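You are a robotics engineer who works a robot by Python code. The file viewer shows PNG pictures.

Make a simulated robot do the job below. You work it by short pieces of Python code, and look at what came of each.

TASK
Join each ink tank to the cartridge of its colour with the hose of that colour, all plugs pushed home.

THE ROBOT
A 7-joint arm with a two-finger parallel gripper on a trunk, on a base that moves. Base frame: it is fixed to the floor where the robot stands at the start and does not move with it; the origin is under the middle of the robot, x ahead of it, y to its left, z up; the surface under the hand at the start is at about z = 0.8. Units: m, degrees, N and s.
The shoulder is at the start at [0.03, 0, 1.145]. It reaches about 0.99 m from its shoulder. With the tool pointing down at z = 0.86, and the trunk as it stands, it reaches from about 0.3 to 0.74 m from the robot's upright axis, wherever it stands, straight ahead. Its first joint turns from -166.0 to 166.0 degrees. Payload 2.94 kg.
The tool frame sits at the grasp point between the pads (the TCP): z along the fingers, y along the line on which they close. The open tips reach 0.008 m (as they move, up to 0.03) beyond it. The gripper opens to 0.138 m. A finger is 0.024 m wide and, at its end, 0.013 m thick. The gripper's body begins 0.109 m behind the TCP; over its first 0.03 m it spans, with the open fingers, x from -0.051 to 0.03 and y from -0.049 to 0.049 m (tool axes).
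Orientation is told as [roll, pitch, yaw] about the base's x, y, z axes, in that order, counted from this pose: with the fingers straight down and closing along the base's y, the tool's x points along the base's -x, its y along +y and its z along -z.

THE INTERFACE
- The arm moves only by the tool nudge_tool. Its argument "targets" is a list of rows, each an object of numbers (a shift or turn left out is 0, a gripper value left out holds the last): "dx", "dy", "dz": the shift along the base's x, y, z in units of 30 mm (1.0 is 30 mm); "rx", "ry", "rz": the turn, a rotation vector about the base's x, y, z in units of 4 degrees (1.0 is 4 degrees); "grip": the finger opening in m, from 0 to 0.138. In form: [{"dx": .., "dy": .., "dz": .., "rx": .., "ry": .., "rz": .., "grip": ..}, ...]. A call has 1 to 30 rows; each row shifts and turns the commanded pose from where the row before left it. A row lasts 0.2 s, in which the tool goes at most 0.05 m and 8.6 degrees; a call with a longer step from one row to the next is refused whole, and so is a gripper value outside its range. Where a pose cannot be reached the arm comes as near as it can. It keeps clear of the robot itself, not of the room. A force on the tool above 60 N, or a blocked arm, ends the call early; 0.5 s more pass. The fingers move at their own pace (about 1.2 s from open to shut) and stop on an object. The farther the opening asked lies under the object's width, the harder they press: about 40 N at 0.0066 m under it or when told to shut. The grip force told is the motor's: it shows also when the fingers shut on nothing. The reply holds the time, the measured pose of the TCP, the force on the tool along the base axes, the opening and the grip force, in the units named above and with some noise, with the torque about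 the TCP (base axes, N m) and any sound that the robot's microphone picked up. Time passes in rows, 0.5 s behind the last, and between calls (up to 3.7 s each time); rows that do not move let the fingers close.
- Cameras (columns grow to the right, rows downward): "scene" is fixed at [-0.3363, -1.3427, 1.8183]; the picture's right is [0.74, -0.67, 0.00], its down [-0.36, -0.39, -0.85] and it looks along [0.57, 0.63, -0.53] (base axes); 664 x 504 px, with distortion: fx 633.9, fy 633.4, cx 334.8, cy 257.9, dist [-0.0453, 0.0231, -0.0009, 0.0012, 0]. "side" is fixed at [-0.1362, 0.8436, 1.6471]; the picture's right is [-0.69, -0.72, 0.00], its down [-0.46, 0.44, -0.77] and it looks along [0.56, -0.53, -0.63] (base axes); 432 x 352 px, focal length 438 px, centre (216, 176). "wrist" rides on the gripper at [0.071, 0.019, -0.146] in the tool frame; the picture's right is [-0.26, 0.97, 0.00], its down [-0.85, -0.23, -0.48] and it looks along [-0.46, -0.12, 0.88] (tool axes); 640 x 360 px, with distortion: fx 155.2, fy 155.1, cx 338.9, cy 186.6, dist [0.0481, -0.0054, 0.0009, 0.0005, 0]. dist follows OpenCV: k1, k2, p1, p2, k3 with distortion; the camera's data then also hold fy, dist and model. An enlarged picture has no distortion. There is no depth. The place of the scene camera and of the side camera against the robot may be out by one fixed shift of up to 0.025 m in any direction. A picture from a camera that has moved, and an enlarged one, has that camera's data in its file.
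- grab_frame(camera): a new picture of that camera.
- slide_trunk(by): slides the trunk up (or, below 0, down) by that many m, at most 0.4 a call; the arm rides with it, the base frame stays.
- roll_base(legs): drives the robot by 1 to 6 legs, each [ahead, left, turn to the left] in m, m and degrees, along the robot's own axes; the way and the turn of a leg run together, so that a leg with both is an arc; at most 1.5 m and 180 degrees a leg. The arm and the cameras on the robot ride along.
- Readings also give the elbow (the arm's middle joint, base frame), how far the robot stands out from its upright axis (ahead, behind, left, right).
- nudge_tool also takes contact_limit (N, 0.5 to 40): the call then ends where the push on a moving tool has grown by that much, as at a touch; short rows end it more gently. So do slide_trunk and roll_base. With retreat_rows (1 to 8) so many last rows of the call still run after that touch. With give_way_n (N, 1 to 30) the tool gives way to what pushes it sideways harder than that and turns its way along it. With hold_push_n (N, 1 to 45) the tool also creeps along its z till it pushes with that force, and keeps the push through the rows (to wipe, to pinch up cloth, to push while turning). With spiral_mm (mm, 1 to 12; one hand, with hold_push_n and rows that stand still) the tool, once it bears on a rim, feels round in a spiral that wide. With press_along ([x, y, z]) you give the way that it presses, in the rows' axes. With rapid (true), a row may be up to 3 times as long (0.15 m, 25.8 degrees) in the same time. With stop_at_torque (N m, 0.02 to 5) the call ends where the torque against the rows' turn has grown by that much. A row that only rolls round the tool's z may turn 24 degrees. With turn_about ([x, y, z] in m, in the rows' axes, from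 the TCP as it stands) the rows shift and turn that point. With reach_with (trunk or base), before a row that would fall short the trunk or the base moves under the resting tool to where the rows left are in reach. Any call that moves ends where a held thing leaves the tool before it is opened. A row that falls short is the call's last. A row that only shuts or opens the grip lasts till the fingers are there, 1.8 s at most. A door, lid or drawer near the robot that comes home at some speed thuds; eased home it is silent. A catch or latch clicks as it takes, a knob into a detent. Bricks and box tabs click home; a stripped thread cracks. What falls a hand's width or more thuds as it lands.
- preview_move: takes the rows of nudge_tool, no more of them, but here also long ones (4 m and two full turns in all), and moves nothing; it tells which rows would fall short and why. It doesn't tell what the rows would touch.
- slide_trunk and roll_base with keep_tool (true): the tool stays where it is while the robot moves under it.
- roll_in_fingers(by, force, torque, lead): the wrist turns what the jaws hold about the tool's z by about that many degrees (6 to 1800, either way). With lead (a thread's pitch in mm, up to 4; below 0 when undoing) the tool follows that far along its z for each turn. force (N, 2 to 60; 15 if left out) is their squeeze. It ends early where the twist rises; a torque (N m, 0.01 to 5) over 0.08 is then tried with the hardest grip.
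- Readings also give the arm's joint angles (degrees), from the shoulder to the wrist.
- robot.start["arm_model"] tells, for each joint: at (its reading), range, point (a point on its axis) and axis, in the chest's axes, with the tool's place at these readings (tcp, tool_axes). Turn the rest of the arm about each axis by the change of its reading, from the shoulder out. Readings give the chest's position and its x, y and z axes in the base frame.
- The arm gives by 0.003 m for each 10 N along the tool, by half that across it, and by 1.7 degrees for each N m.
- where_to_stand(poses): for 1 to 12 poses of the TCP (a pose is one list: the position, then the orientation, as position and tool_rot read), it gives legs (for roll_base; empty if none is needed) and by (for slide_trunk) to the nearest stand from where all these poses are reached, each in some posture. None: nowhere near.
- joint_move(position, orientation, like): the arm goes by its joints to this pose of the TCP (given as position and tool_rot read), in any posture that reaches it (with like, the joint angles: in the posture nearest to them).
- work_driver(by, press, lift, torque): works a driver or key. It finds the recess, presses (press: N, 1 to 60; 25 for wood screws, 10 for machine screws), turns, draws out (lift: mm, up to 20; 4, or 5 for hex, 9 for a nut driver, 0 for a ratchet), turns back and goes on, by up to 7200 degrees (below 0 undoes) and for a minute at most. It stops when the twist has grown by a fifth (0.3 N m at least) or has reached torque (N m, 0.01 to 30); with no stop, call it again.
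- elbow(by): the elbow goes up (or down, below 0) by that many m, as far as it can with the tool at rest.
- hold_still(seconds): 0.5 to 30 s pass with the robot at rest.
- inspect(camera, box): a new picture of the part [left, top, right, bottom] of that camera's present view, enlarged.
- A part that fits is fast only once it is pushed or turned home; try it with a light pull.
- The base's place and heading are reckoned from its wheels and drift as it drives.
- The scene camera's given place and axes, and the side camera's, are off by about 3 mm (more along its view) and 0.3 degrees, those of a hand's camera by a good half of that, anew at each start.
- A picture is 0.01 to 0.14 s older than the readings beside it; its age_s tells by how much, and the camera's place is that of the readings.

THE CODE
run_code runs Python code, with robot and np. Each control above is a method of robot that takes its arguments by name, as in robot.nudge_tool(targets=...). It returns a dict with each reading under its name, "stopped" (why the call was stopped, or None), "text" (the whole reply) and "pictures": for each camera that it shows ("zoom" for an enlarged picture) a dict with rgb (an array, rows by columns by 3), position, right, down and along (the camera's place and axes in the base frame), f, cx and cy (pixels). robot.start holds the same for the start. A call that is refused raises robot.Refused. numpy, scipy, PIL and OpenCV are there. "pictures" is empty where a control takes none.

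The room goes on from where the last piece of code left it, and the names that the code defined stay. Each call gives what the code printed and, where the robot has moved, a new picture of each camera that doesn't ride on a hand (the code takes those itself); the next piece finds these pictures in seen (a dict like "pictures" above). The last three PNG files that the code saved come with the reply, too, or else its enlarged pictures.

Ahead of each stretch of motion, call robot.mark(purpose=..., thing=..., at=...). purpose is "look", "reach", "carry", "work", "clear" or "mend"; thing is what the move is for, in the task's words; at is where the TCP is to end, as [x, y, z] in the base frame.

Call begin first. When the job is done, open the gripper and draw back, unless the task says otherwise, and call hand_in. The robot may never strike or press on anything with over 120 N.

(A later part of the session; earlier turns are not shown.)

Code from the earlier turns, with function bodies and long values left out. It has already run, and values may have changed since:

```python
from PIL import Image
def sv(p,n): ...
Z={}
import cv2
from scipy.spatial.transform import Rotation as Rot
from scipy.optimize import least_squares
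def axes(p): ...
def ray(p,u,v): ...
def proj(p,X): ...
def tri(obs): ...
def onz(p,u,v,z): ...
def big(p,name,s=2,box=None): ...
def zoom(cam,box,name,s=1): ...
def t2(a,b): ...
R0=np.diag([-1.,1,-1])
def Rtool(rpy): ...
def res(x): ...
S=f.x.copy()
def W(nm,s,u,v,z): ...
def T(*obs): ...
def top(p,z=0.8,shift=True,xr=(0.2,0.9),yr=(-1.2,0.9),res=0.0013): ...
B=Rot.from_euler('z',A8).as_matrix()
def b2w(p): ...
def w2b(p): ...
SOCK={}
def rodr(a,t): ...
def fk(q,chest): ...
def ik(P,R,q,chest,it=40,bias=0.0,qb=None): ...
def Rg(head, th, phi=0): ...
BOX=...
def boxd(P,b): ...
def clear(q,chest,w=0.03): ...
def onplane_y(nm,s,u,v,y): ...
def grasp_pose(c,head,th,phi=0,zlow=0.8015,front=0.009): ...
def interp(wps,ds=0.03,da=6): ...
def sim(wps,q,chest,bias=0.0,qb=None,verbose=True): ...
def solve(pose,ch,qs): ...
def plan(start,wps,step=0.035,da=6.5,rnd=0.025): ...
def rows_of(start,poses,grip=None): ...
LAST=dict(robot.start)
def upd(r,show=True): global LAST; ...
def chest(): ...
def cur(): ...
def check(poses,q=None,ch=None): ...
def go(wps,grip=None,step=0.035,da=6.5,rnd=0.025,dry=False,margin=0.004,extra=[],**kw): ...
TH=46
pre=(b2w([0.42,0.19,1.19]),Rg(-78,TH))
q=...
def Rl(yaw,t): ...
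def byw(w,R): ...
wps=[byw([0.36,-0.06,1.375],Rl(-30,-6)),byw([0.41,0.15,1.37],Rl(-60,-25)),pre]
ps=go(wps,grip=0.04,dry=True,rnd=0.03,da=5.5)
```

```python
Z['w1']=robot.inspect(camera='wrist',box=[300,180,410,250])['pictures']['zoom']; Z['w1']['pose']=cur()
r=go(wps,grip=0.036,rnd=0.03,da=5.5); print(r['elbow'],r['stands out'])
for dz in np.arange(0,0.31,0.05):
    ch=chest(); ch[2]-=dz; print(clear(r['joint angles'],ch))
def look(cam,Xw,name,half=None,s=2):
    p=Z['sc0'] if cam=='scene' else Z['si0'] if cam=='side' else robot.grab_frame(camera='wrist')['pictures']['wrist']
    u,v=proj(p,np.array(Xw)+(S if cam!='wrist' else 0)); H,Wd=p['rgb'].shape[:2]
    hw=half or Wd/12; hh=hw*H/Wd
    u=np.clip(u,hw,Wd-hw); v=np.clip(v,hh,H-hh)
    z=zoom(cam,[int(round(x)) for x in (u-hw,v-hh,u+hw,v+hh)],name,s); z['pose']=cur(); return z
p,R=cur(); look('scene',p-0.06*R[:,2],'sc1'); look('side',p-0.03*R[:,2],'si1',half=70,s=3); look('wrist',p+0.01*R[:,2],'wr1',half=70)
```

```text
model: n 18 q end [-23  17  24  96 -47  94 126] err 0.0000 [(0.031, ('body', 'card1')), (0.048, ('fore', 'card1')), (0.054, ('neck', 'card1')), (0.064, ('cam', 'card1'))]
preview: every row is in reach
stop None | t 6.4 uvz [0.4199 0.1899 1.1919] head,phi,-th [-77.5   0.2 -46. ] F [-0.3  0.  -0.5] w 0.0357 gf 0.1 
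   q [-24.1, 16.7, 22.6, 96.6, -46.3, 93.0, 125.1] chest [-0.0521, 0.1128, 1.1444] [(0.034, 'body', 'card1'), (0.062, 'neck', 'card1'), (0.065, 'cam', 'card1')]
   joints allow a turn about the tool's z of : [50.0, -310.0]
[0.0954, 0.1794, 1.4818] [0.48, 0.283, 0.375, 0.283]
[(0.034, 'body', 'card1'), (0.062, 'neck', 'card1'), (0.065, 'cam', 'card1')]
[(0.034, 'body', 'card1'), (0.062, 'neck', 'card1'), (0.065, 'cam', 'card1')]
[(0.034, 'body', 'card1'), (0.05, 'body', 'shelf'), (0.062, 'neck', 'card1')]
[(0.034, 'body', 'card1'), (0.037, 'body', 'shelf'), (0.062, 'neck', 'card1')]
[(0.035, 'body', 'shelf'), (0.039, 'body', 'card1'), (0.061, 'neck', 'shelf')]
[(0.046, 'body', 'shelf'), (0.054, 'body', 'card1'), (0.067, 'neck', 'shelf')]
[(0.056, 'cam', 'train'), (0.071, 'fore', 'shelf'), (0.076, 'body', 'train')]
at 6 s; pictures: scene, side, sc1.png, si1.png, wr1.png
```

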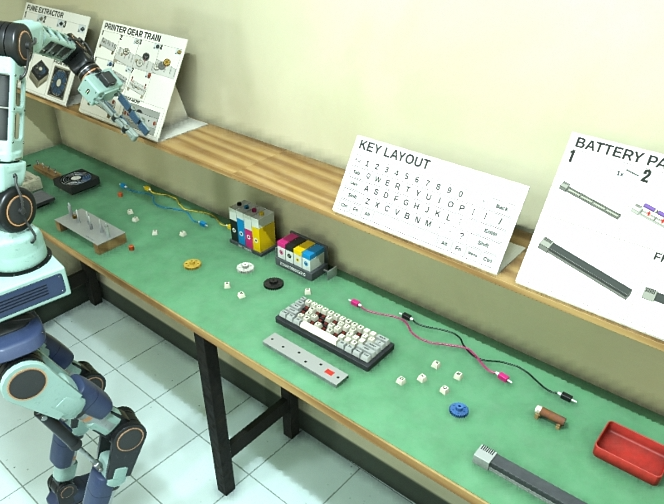

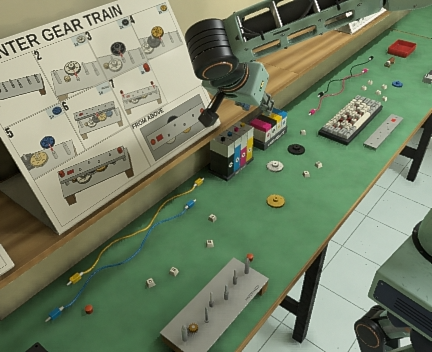

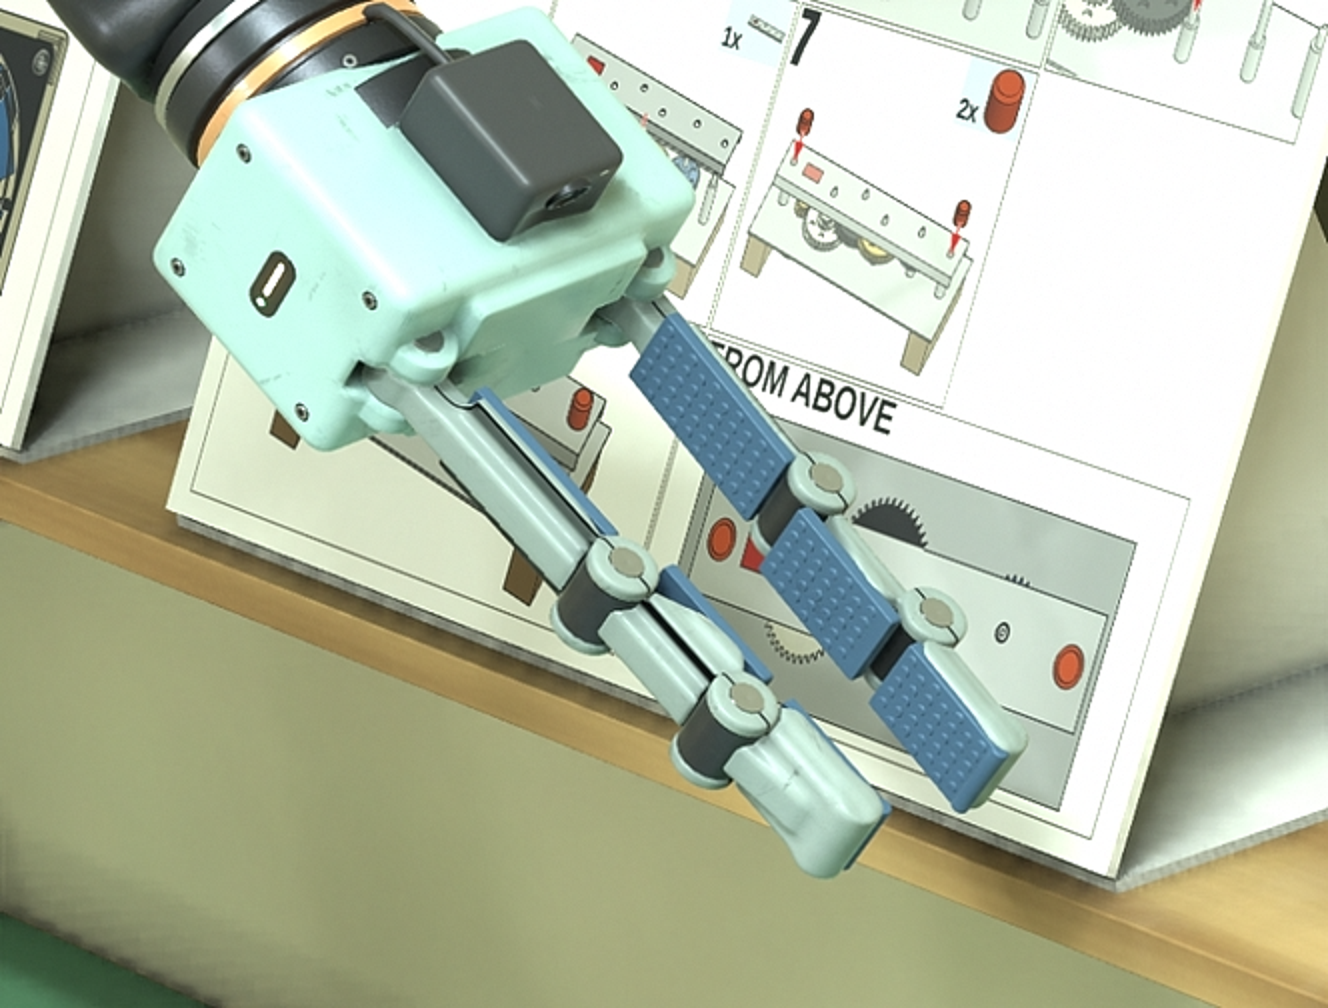

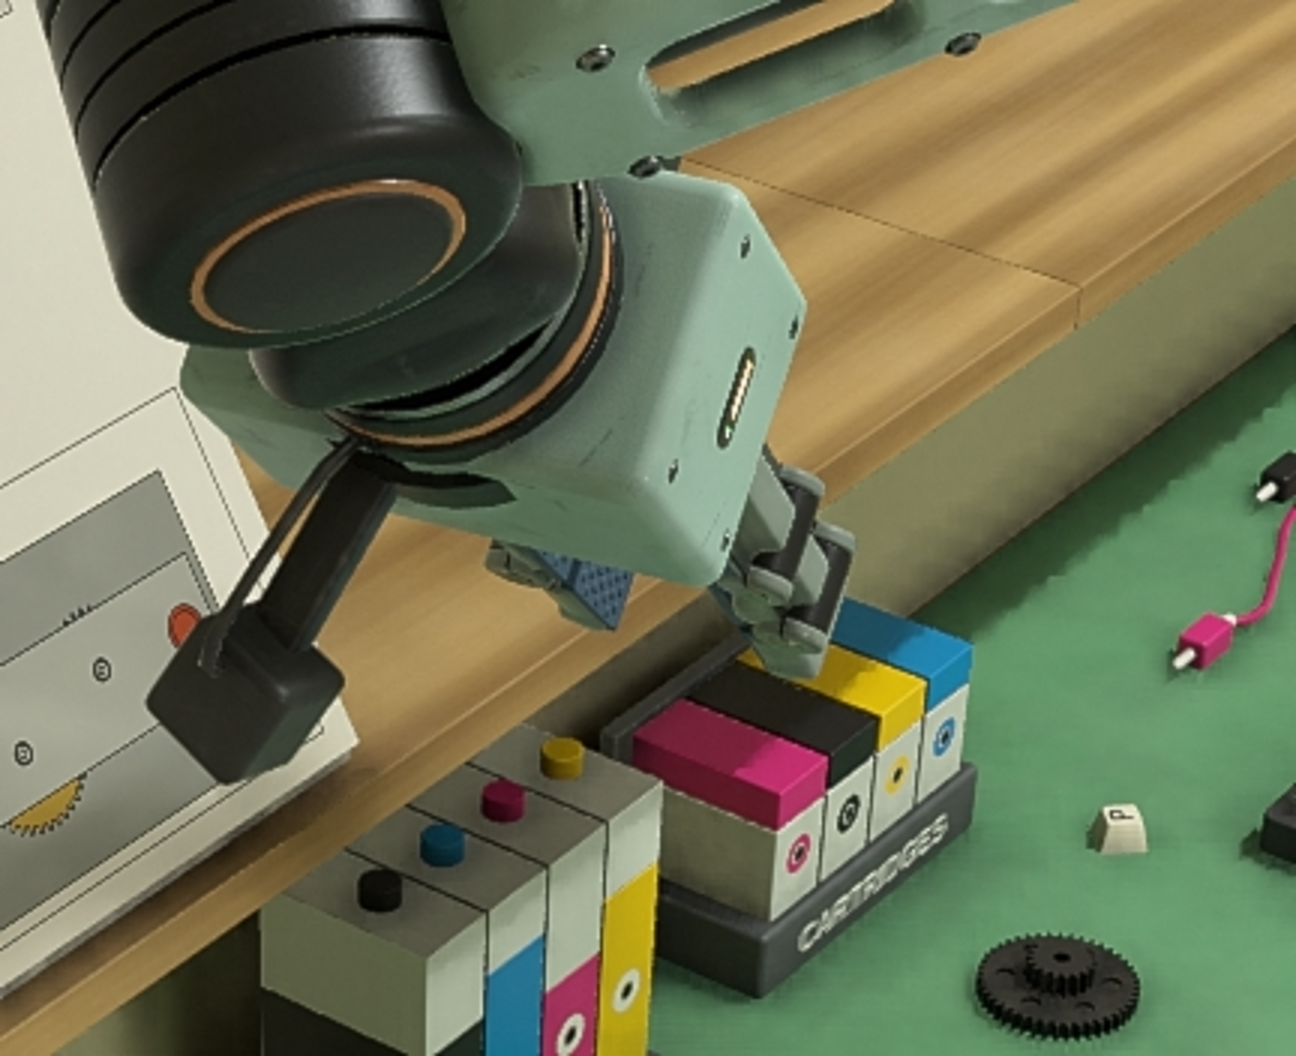

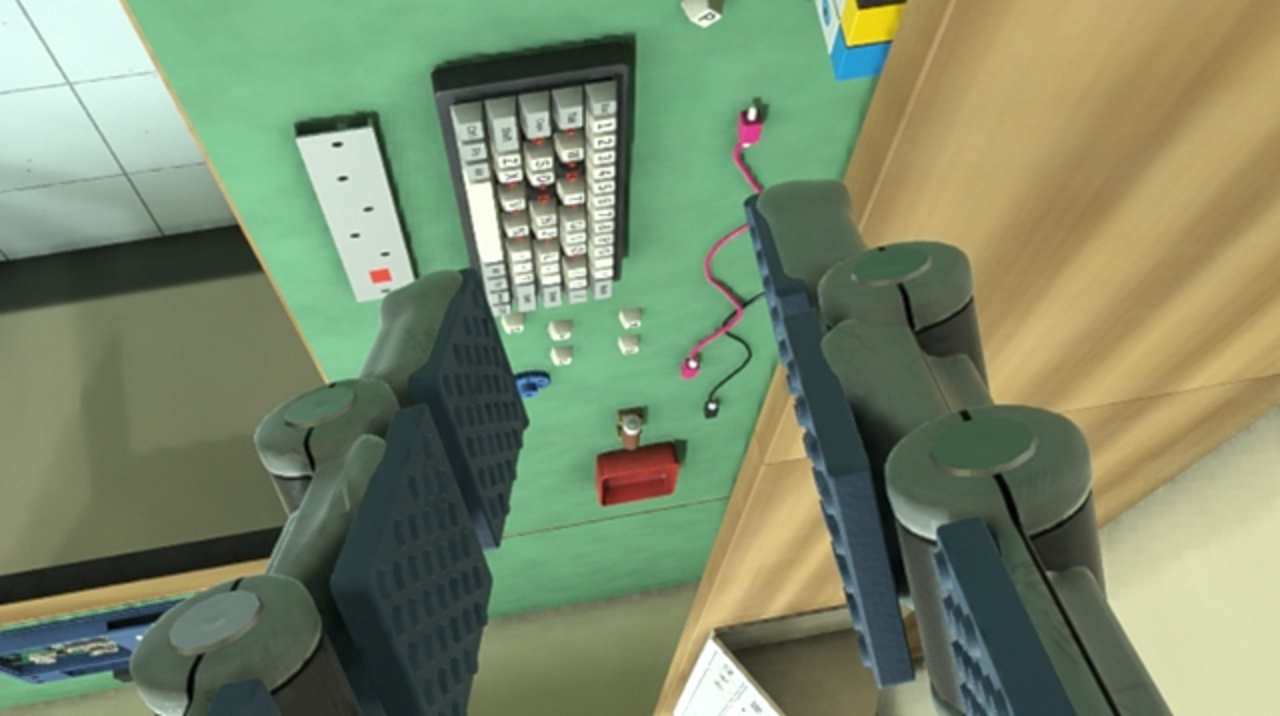

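```python
for n in ('sc_hand','si_hand','w_hand'): Z[n]['pose']=(np.array([0.3004,-0.1874,1.115]),Rtool([-0.05,0,-0.05]))
def camtool(z):
    p,R=z['pose']; return (np.array(z['position'])-p)@R, R.T@axes(z)
for n in ('w_hand','w1','wr1'): print(*camtool(Z[n]))
def res(x,show=False):
    s0=x[:3]; s1=x[3:6]; a,b,z1,z2,e0,e1,hw,kx,ky,kz,my,mz,dw=x[6:19]; o=[]
    y0=0.069+dw; y1=0.01785+dw
    obs=[('sc_hand',2,s0,[((a,-b,z1),651,288),((-a,-b,z1),808,239),((a,-b,z2),673,455),((-a,-b,z2),827,404),((hw,y0,e0),520,757),((-hw,y0,e0),601,727)]),
    ('si_hand',2,s0,[((-a,b,z1),569,19),((a,b,z1),704,58),((-a,b,z2),532,159),((a,b,z2),663,200),((-hw,-y0,e0),640,444),((hw,-y0,e0),704,467)]),
    ('sc1',2,s1,[((-a,-b,z1),244,153),((a,-b,z1),178,267),((-a,-b,z2),370,299),((a,-b,z2),302,411),((-hw,y1,e1),1003,760),((hw,y1,e1),957,810),((-kx,-ky,kz),748,698),((-kx,ky,kz),936,611),((-kx,-my,mz),627,561),((-kx,my,mz),827,476)]),
    ('si1',3,s1,[((-a,-b,z1),745,245),((-a,-b,z2),794,327),((a,-b,z1),673,470),((a,-b,z2),726,541),((hw,y1,e1),613,629)])]
    for n,s,sh,L in obs:
        p,R=Z[n]['pose']
        for t,u,v in L: o+=list(proj(Z[n],p+R@np.array(t)+sh)-np.array([u,v])/s)
    for n,L in (('wr1',[((hw,y1,e1),746,199),((hw,-y1,e1),474,271),((-hw,-y1,e1),527,420),((kx,-ky,kz),321,404),((kx,ky,kz),891,264),((kx,-my,mz),215,620),((kx,my,mz),983,443)]),('w_hand',[((hw,y0,e0),854,122),((hw,-y0,e0),383,241),((-hw,-y0,e0),416,302)])):
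        p,R=Z[n]['pose']; c=dict(Z[n]); c['position']=Z[n]['position']+R@x[19:22]; Q=R@Rot.from_rotvec(x[22:25]).as_matrix()@R.T
        for k in ('right','down','along'): c[k]=Q@Z[n][k]
        for t,u,v in L: o+=list((proj(c,p+R@np.array(t))-np.array([u,v])/2)/1.5)
    o+=list(x[19:22]/0.0015)+list(x[22:25]/0.003)+[(e0-0.008)/0.0005,(hw-0.012)/0.0005,dw/0.0005]
    return np.array(o)
x0=np.r_[S,S,0.02,0.045,-0.16,-0.12,0.008,0.028,0.012,0.014,0.028,0,0.03,-0.04,0,np.zeros(6)]
f=least_squares(res,x0,x_scale=0.001); print('S0',f.x[:3],'S1',f.x[3:6]); print(dict(zip('a,b,z1,z2,e0,e1,hw,kx,ky,kz,my,mz,dw'.split(','),np.round(f.x[6:19],4)))); print(f.x[19:22],np.degrees(f.x[22:25])); print(np.round(f.fun,1))
```

```text
[ 0.0732  0.0178 -0.1453] [[-0.2625 -0.8494 -0.4578]
 [ 0.9649 -0.2308 -0.125 ]
 [ 0.0006 -0.4746  0.8802]]
[ 0.0726  0.0196 -0.1458] [[-0.2589 -0.8491 -0.4604]
 [ 0.9659 -0.2284 -0.1218]
 [-0.0017 -0.4762  0.8793]]
[ 0.0702  0.0194 -0.1476] [[-0.262  -0.8489 -0.459 ]
 [ 0.9651 -0.229  -0.1273]
 [ 0.003  -0.4763  0.8793]]
S0 [-0.0183  0.0047  0.0069] S1 [-0.0172  0.0057  0.0081]
{'a': np.float64(0.021), 'b': np.float64(0.0478), 'z1': np.float64(-0.1639), 'z2': np.float64(-0.122), 'e0': np.float64(0.0079), 'e1': np.float64(0.0296), 'hw': np.float64(0.0116), 'kx': np.float64(0.0126), 'ky': np.float64(0.0318), 'kz': np.float64(-0.0071), 'my': np.float64(0.0329), 'mz': np.float64(-0.0473), 'dw': np.float64(0.0005)}
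[0.0004 0.001  0.0009] [-0.1292  0.1284 -0.1101]
[-1.  -0.3 -1.  -0.2 -0.8 -0.2 -0.8 -0.2  1.9  1.1  0.9  1.9 -0.4 -0.2 -0.2 -0.3  0.1 -0.4  0.  -0.3 -0.6 -0.6 -0.4 -0.6 -0.3  0.3  0.   0.5 -0.1  0.7  0.2
  0.5 -0.6 -3.2  1.6 -0.2 -0.2 -0.2  1.   0.1 -0.6  0.2 -0.2 -0.2  0.7  0.7  0.2  0.1  0.6  0.9  0.1  0.  -0.9 -0.  -0.5 -1.4 -0.1 -2.2 -0.4 -1.4 -0.   0.6
 -0.5  0.3 -0.2 -0.3 -0.4 -0.1  2.2  3.3  2.2  3.   2.   3.3  0.3  0.7  0.6 -0.8  0.7 -0.6 -0.2 -0.7  1.1]
at 6 s; pictures: none, as the robot has not moved
```

```python
E=0.030; S0=S.copy(); CAL=f.x.copy()
CT=np.array([0.071,0.019,-0.146]); CR=Rot.from_matrix([camtool(Z[n])[1] for n in ('w_hand','w1','wr1')]).mean().as_matrix()
def campose(z=None):
    z=z or robot.grab_frame(camera='wrist')['pictures']['wrist']; R=axes(z)@CR.T; return np.array(z['position'])-R@CT,R
def eul(R): return np.round(Rot.from_matrix(B.T@R@R0.T).as_euler('ZXY',degrees=True),2)
def where():
    a=cur(); b=campose(); c=fk(LAST['joint angles'],chest())
    print('read',w2b(a[0]),eul(a[1]),'cam',w2b(b[0]),eul(b[1]),'fk',w2b(c[0]),eul(c[1]))
where()
r=upd(robot.slide_trunk(by=-0.30)); print(r['stands out'],r['robot x, y, heading'],r['trunk travel left (down, up)']); where()
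z=robot.grab_frame(camera='wrist')['pictures']['wrist']; big(z,'a.png',2)
look('wrist',b2w([0.61,0.15,0.807]),'wr2',half=70)
look('wrist',b2w([0.597,-0.1,0.85]),'wr2b',half=70)
```

```text
read [0.4199 0.1899 1.1919] [-77.48   0.21 -46.  ] cam [0.4198 0.1906 1.1936] [-77.62   0.15 -46.  ] fk [0.4202 0.19   1.1917] [-77.61   0.18 -45.91]
stop None | t 10.4 uvz [0.4205 0.1894 0.894 ] head,phi,-th [-77.6   0.1 -46. ] F [0.5 0.3 0.8] w 0.0357 gf 0.1 
   q [-22.6, 16.9, 24.4, 96.5, -46.7, 93.5, 125.2] chest [-0.0512, 0.1123, 0.8458] [(0.058, 'cam', 'train'), (0.069, 'fore', 'shelf'), (0.074, 'fore', 'card1')]
[0.481, 0.283, 0.375, 0.283] [-0.0507, 0.1112, 0.1] [-0.065, 0.388]
read [0.4205 0.1894 0.894 ] [-77.63   0.07 -46.  ] cam [0.4198 0.1892 0.8931] [-77.62   0.15 -45.98] fk [0.421  0.1888 0.8937] [-77.61   0.01 -45.98]
at 10 s; pictures: scene, side, a.png, wr2.png, wr2b.png
```

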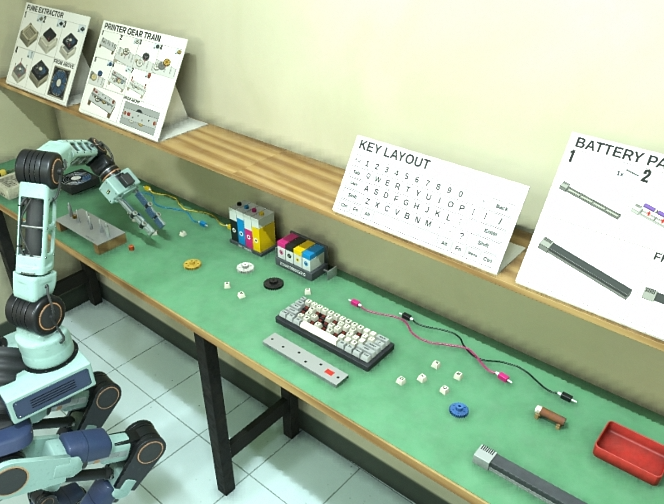

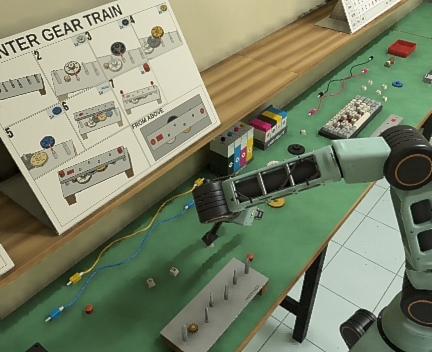

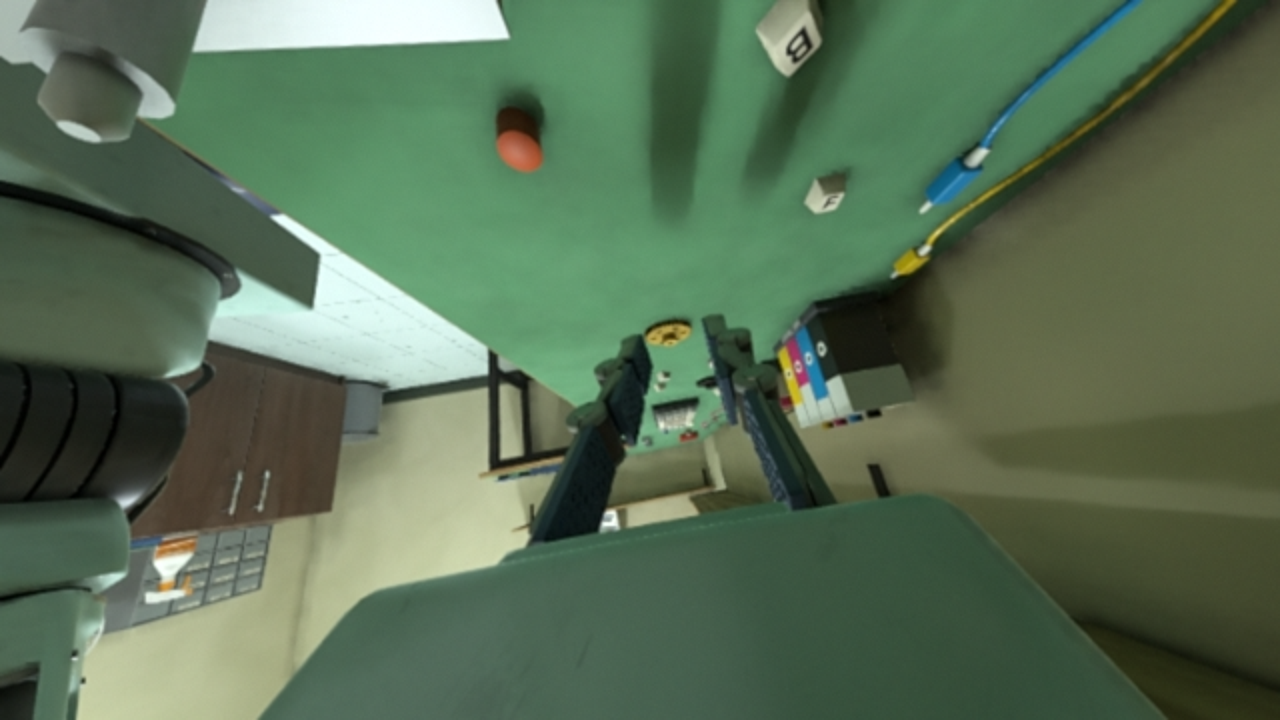

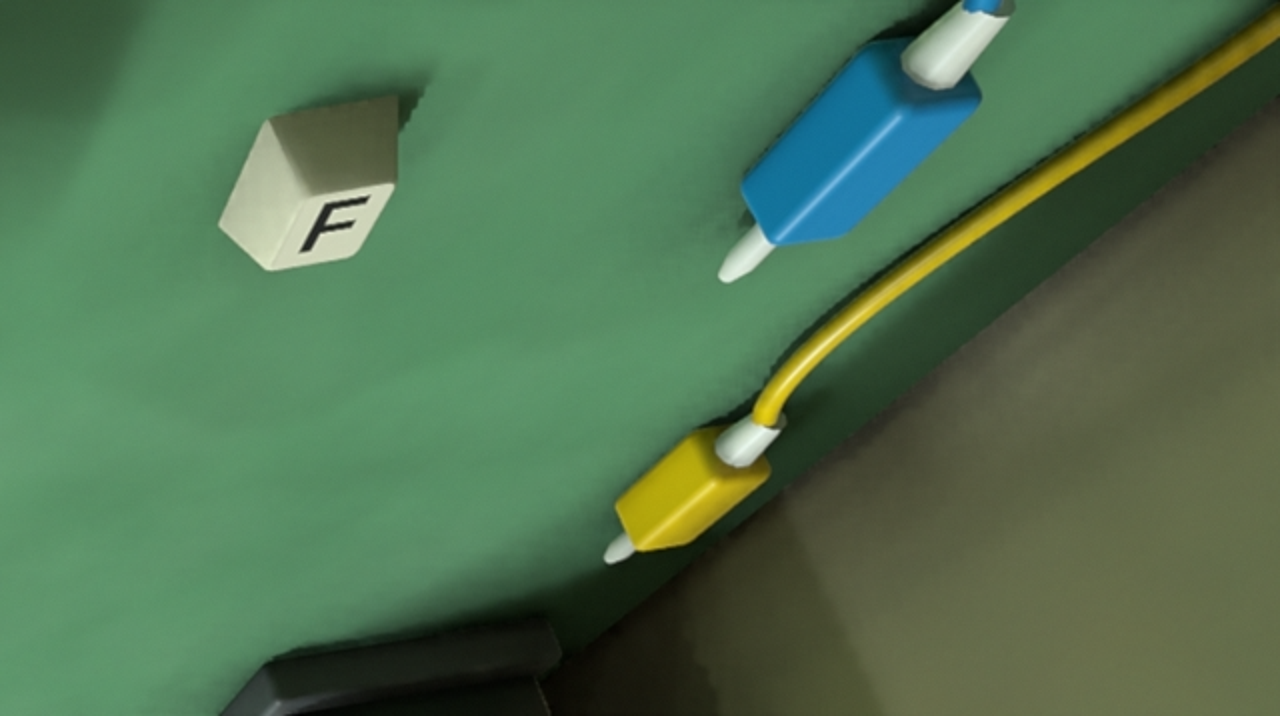

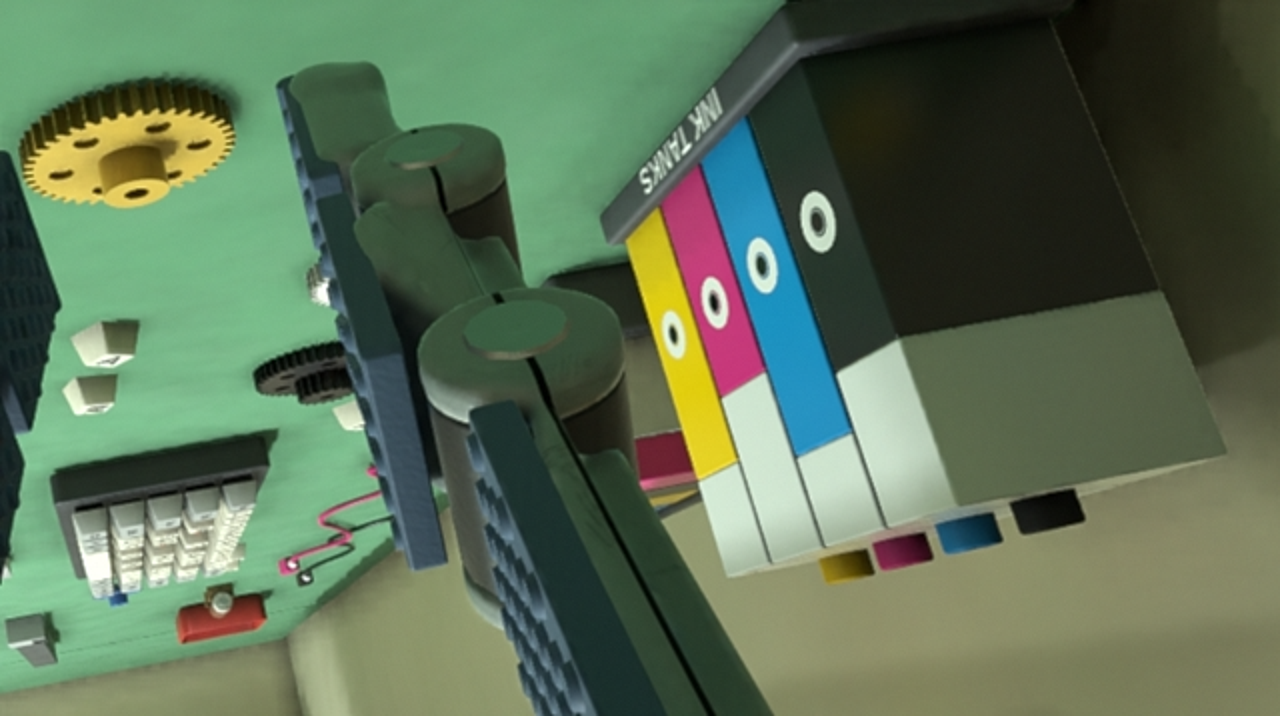

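```python
def onu(p,u,v,uu,sh=0):
    o,d=ray(p,u,v); o=w2b(o-sh); d=w2b(d); return o+d*(uu-o[0])/d[0]
print(onu(z,873/2,465/2,0.6934),onu(z,885/2,495/2,0.6934))
im=cv2.resize(np.clip((z['rgb']/255.)**0.55*255,0,255).astype(np.uint8),None,fx=2,fy=2)
for v in np.arange(-0.8,0.81,0.1):
    for zz in (0.9,1.0,1.1):
        X=b2w([0.6934,v,zz]); c=(X-z['position'])@axes(z)
        if c[2]>0 and np.hypot(c[0],c[1])/c[2]<2.3:
            a,b=proj(z,X)*2; cv2.circle(im,(int(a),int(b)),2,(255,0,0),-1); cv2.putText(im,'%.1f'%v,(int(a)+3,int(b)),0,0.35,(255,255,0),1)
Image.fromarray(im).save('a.png')
zoom('wrist',[340,200,460,268],'b',2)
for k,uv in {'Tk':(818,221),'Tc':(762,265),'Tm':(714,302),'Ty':(673,334)}.items(): print(k,proj(Z['wr2b'],b2w(SOCK[k]))*2,uv)
print(w2b(onz(Z['wr2'],724/2,278/2,0.807)),w2b(onz(Z['wr2'],608/2,559/2,0.807)))
print(w2b([0.5808,0.2513,0.807]),w2b([0.6356,0.1716,0.807]))
```

```text
[ 0.6934 -0.1193  0.9921] [ 0.6934 -0.118   1.0321]
Tk [826.1877 217.4154] (818, 221)
Tc [769.8964 261.2561] (762, 265)
Tm [721.9927 298.542 ] (714, 302)
Ty [680.3096 330.516 ] (673, 334)
[0.6086 0.1678 0.807 ] [0.6518 0.0813 0.807 ]
[0.6101 0.168  0.807 ] [0.6533 0.0815 0.807 ]
at 10 s; pictures: a.png, b.png
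```

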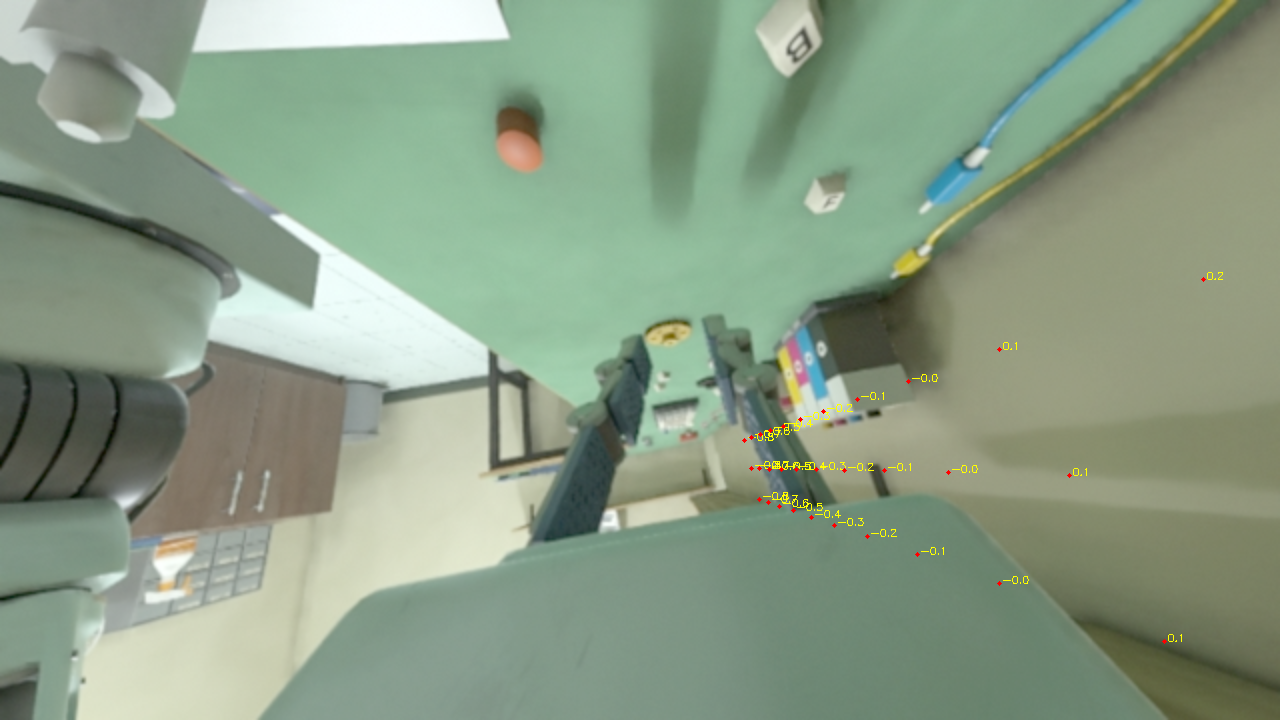

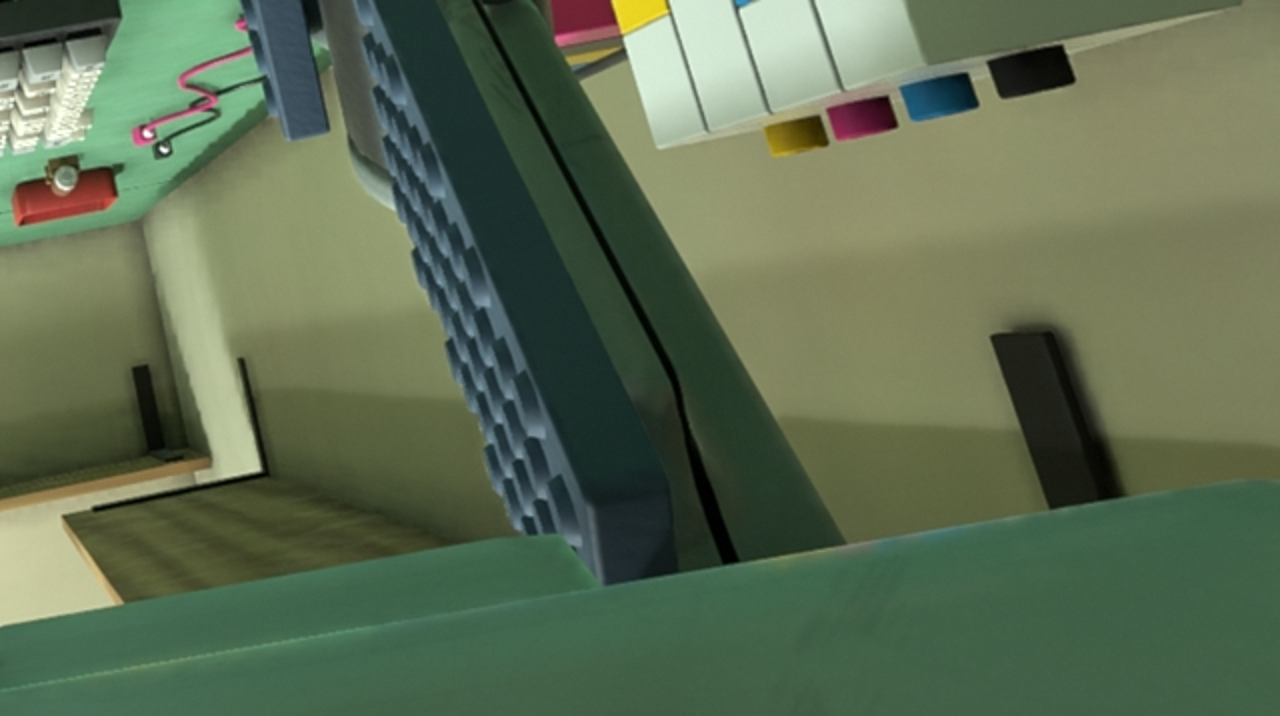

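```python
BOX['bracket']=([0.52,-0.135,1.097],[0.7,-0.105,1.105])
PL=dict(L=0.022,W=0.014,pin=0.014,tail=0.009)
def Rp(head,pitch=0,roll=0): return B@Rot.from_euler('ZYX',[head,-pitch,roll],degrees=True).as_matrix()
def draw_plug(im,p,c,R,s,sh=0,col=(255,0,0)):
    l,w=PL['L']/2,PL['W']/2
    C=np.array([[x,y,z] for x in(-l,l) for y in(-w,w) for z in(-w,w)]); uv=proj(p,c+C@R.T+sh)*s-0.5
    def ln(a,b): cv2.line(im,tuple(int(x*16) for x in a),tuple(int(x*16) for x in b),col,1,cv2.LINE_AA,4)
    for i in range(8):
        for j in range(i):
            if (C[i]!=C[j]).sum()==1: ln(uv[i],uv[j])
    a=proj(p,c+np.array([[l,0,0],[l+PL['pin'],0,0],[-l,0,0],[-l-PL['tail'],0,0]])@R.T+sh)*s-0.5; ln(a[0],a[1]); ln(a[2],a[3])
def crop_over(p,c,R,sh,s,hw=330):
    im=cv2.resize(p['rgb'],None,fx=s,fy=s,interpolation=cv2.INTER_CUBIC); draw_plug(im,p,c,R,s,sh)
    u,v=(proj(p,c+sh)*s).astype(int); im=np.pad(im,((hw,hw),(hw,hw),(0,0))); return im[v:v+2*hw,u:u+2*hw]
o=[]
for n,s,uv,hd,sc_ in (('si_L2',3,(283,1009),90,4),('si_L1',3,(649,622),-90,6),('sc_R2',2,(1165,691),-93,4)):
    tip=W(n,s,*uv,0.807); R=Rp(hd); o.append(crop_over(Z[n],tip-0.025*R[:,0],R,S,sc_))
R=Rp(-90); o.append(crop_over(Z['wr2'],onz(Z['wr2'],724/2,278/2,0.807)-0.025*R[:,0],R,0,3))
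Image.fromarray(np.vstack([np.hstack(o[:2]),np.hstack(o[2:])])).save('a.png')
pts=[(92,303),(105,297),(125,272),(140,247),(155,229),(175,219),(205,211),(235,197),(253,178),(263,158),(277,135),(295,123),(320,113),(342,103),(352,92)]
Q=np.array([w2b(W('c',1,u,v,0.802)) for u,v in pts]); print(Q[:,:2].T,np.linalg.norm(np.diff(Q,axis=0),axis=1).sum())
```

```text
[[0.6143 0.6097 0.6185 0.632  0.6385 0.6319 0.6141 0.6025 0.6071 0.6206 0.6346 0.6316 0.6192 0.6094 0.6129]
 [0.6121 0.5992 0.5666 0.5357 0.5096 0.4865 0.4577 0.4224 0.3894 0.3598 0.3222 0.2935 0.261  0.2302 0.2069]] 0.4285429851612344
at 10 s; pictures: a.png
```

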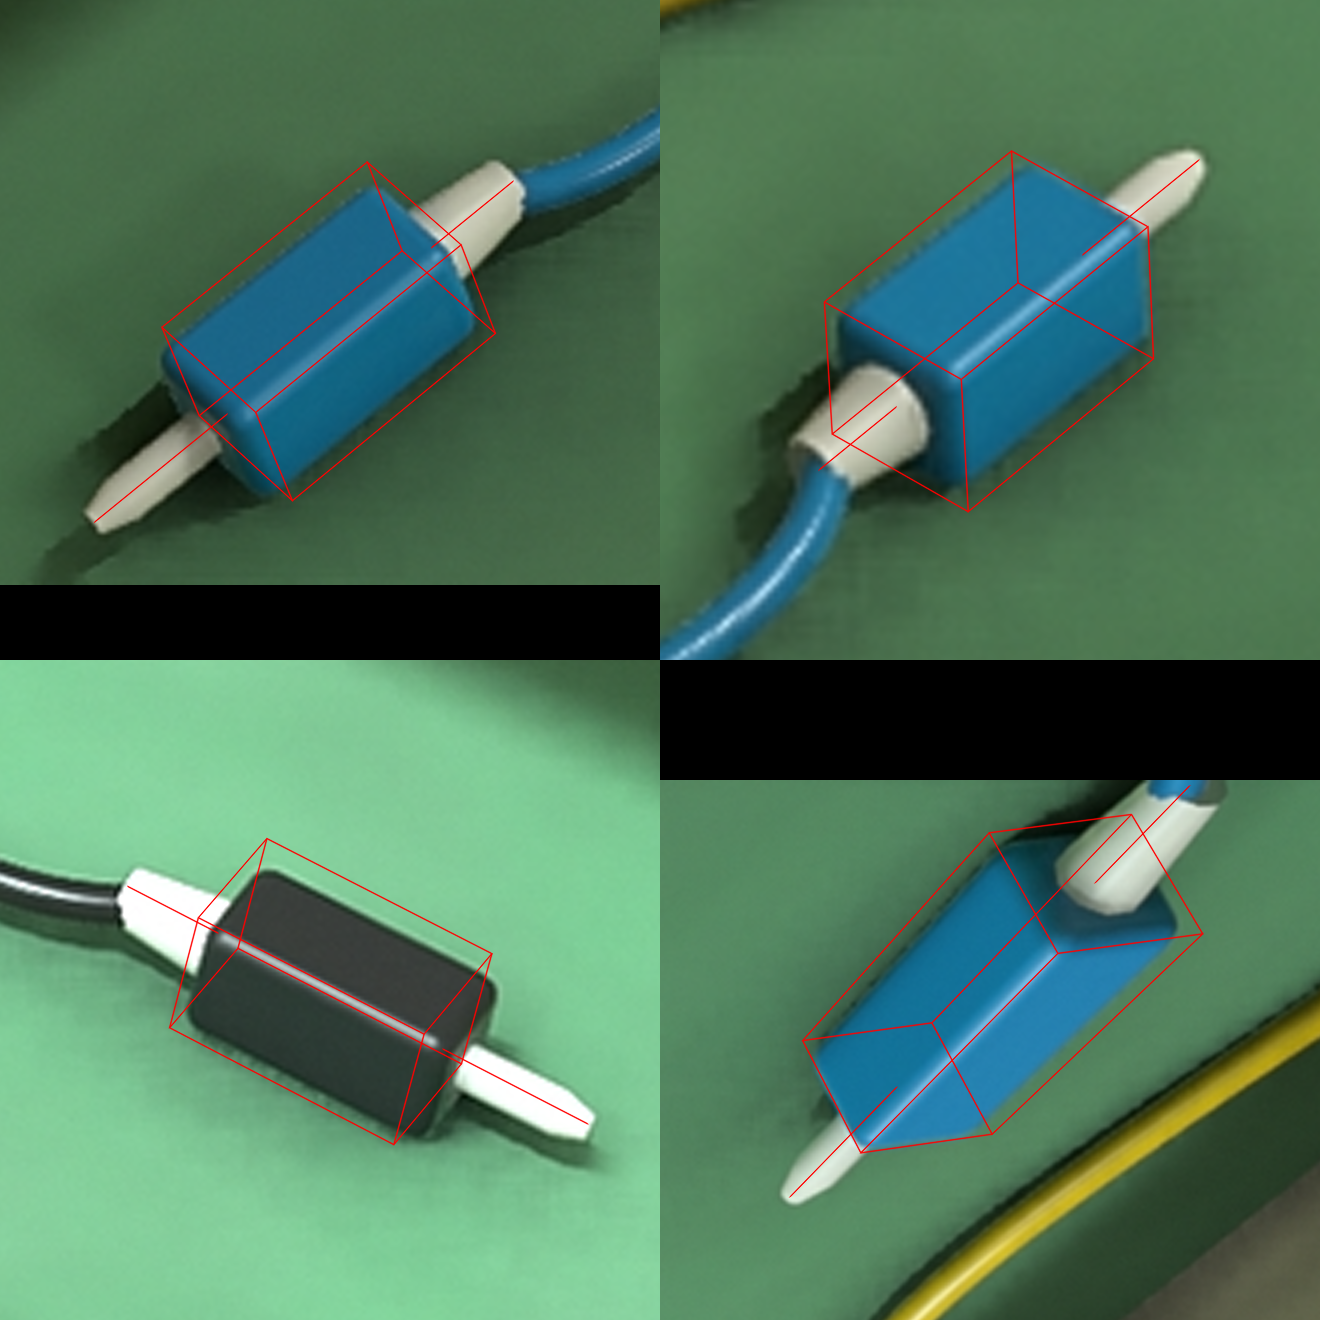

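```python
PL=dict(L=0.022,W=0.013,pin=0.013,tail=0.010)
gc=grasp_pose((0.609,0.192),-89,TH,1)
hov=(gc[0]+[0,0,0.019],gc[1])
r=go([(b2w([0.50,0.205,0.858]),Rg(-83,TH)),hov],step=0.03); where()
look('wrist',b2w([0.609,0.192,0.815]),'wr3'); look('scene',b2w([0.609,0.192,0.83]),'sc3'); look('side',b2w([0.58,0.35,0.95]),'si3',half=110,s=3)
```

```text
model: n 9 q end [-29  59  17  32 -57 110 111] err 0.0000 [(0.005, ('fore', 'shelf')), (0.02, ('fore', 'card1')), (0.02, ('neck', 'shelf')), (0.056, ('cam', 'train'))]
preview: every row is in reach
stop None | t 12.6 uvz [0.6102 0.2121 0.8487] head,phi,-th [-89.2   0.7 -46. ] F [ 0.4  0.2 -0.3] w 0.0357 gf 0.1 
   q [-30.1, 60.5, 14.1, 28.6, -55.2, 110.5, 109.6] chest [-0.0513, 0.1123, 0.8463] [(0.024, 'fore', 'shelf'), (0.031, 'neck', 'shelf'), (0.036, 'body', 'wall')]
   joints allow a turn about the tool's z of : [60.0, -280.0]
read [0.6102 0.2121 0.8487] [-89.18   0.69 -46.  ] cam [0.61   0.2144 0.8488] [-89.24   0.79 -46.05] fk [0.6107 0.2133 0.8489] [-89.16   0.7  -45.94]
at 13 s; pictures: scene, side, wr3.png, sc3.png, si3.png
```

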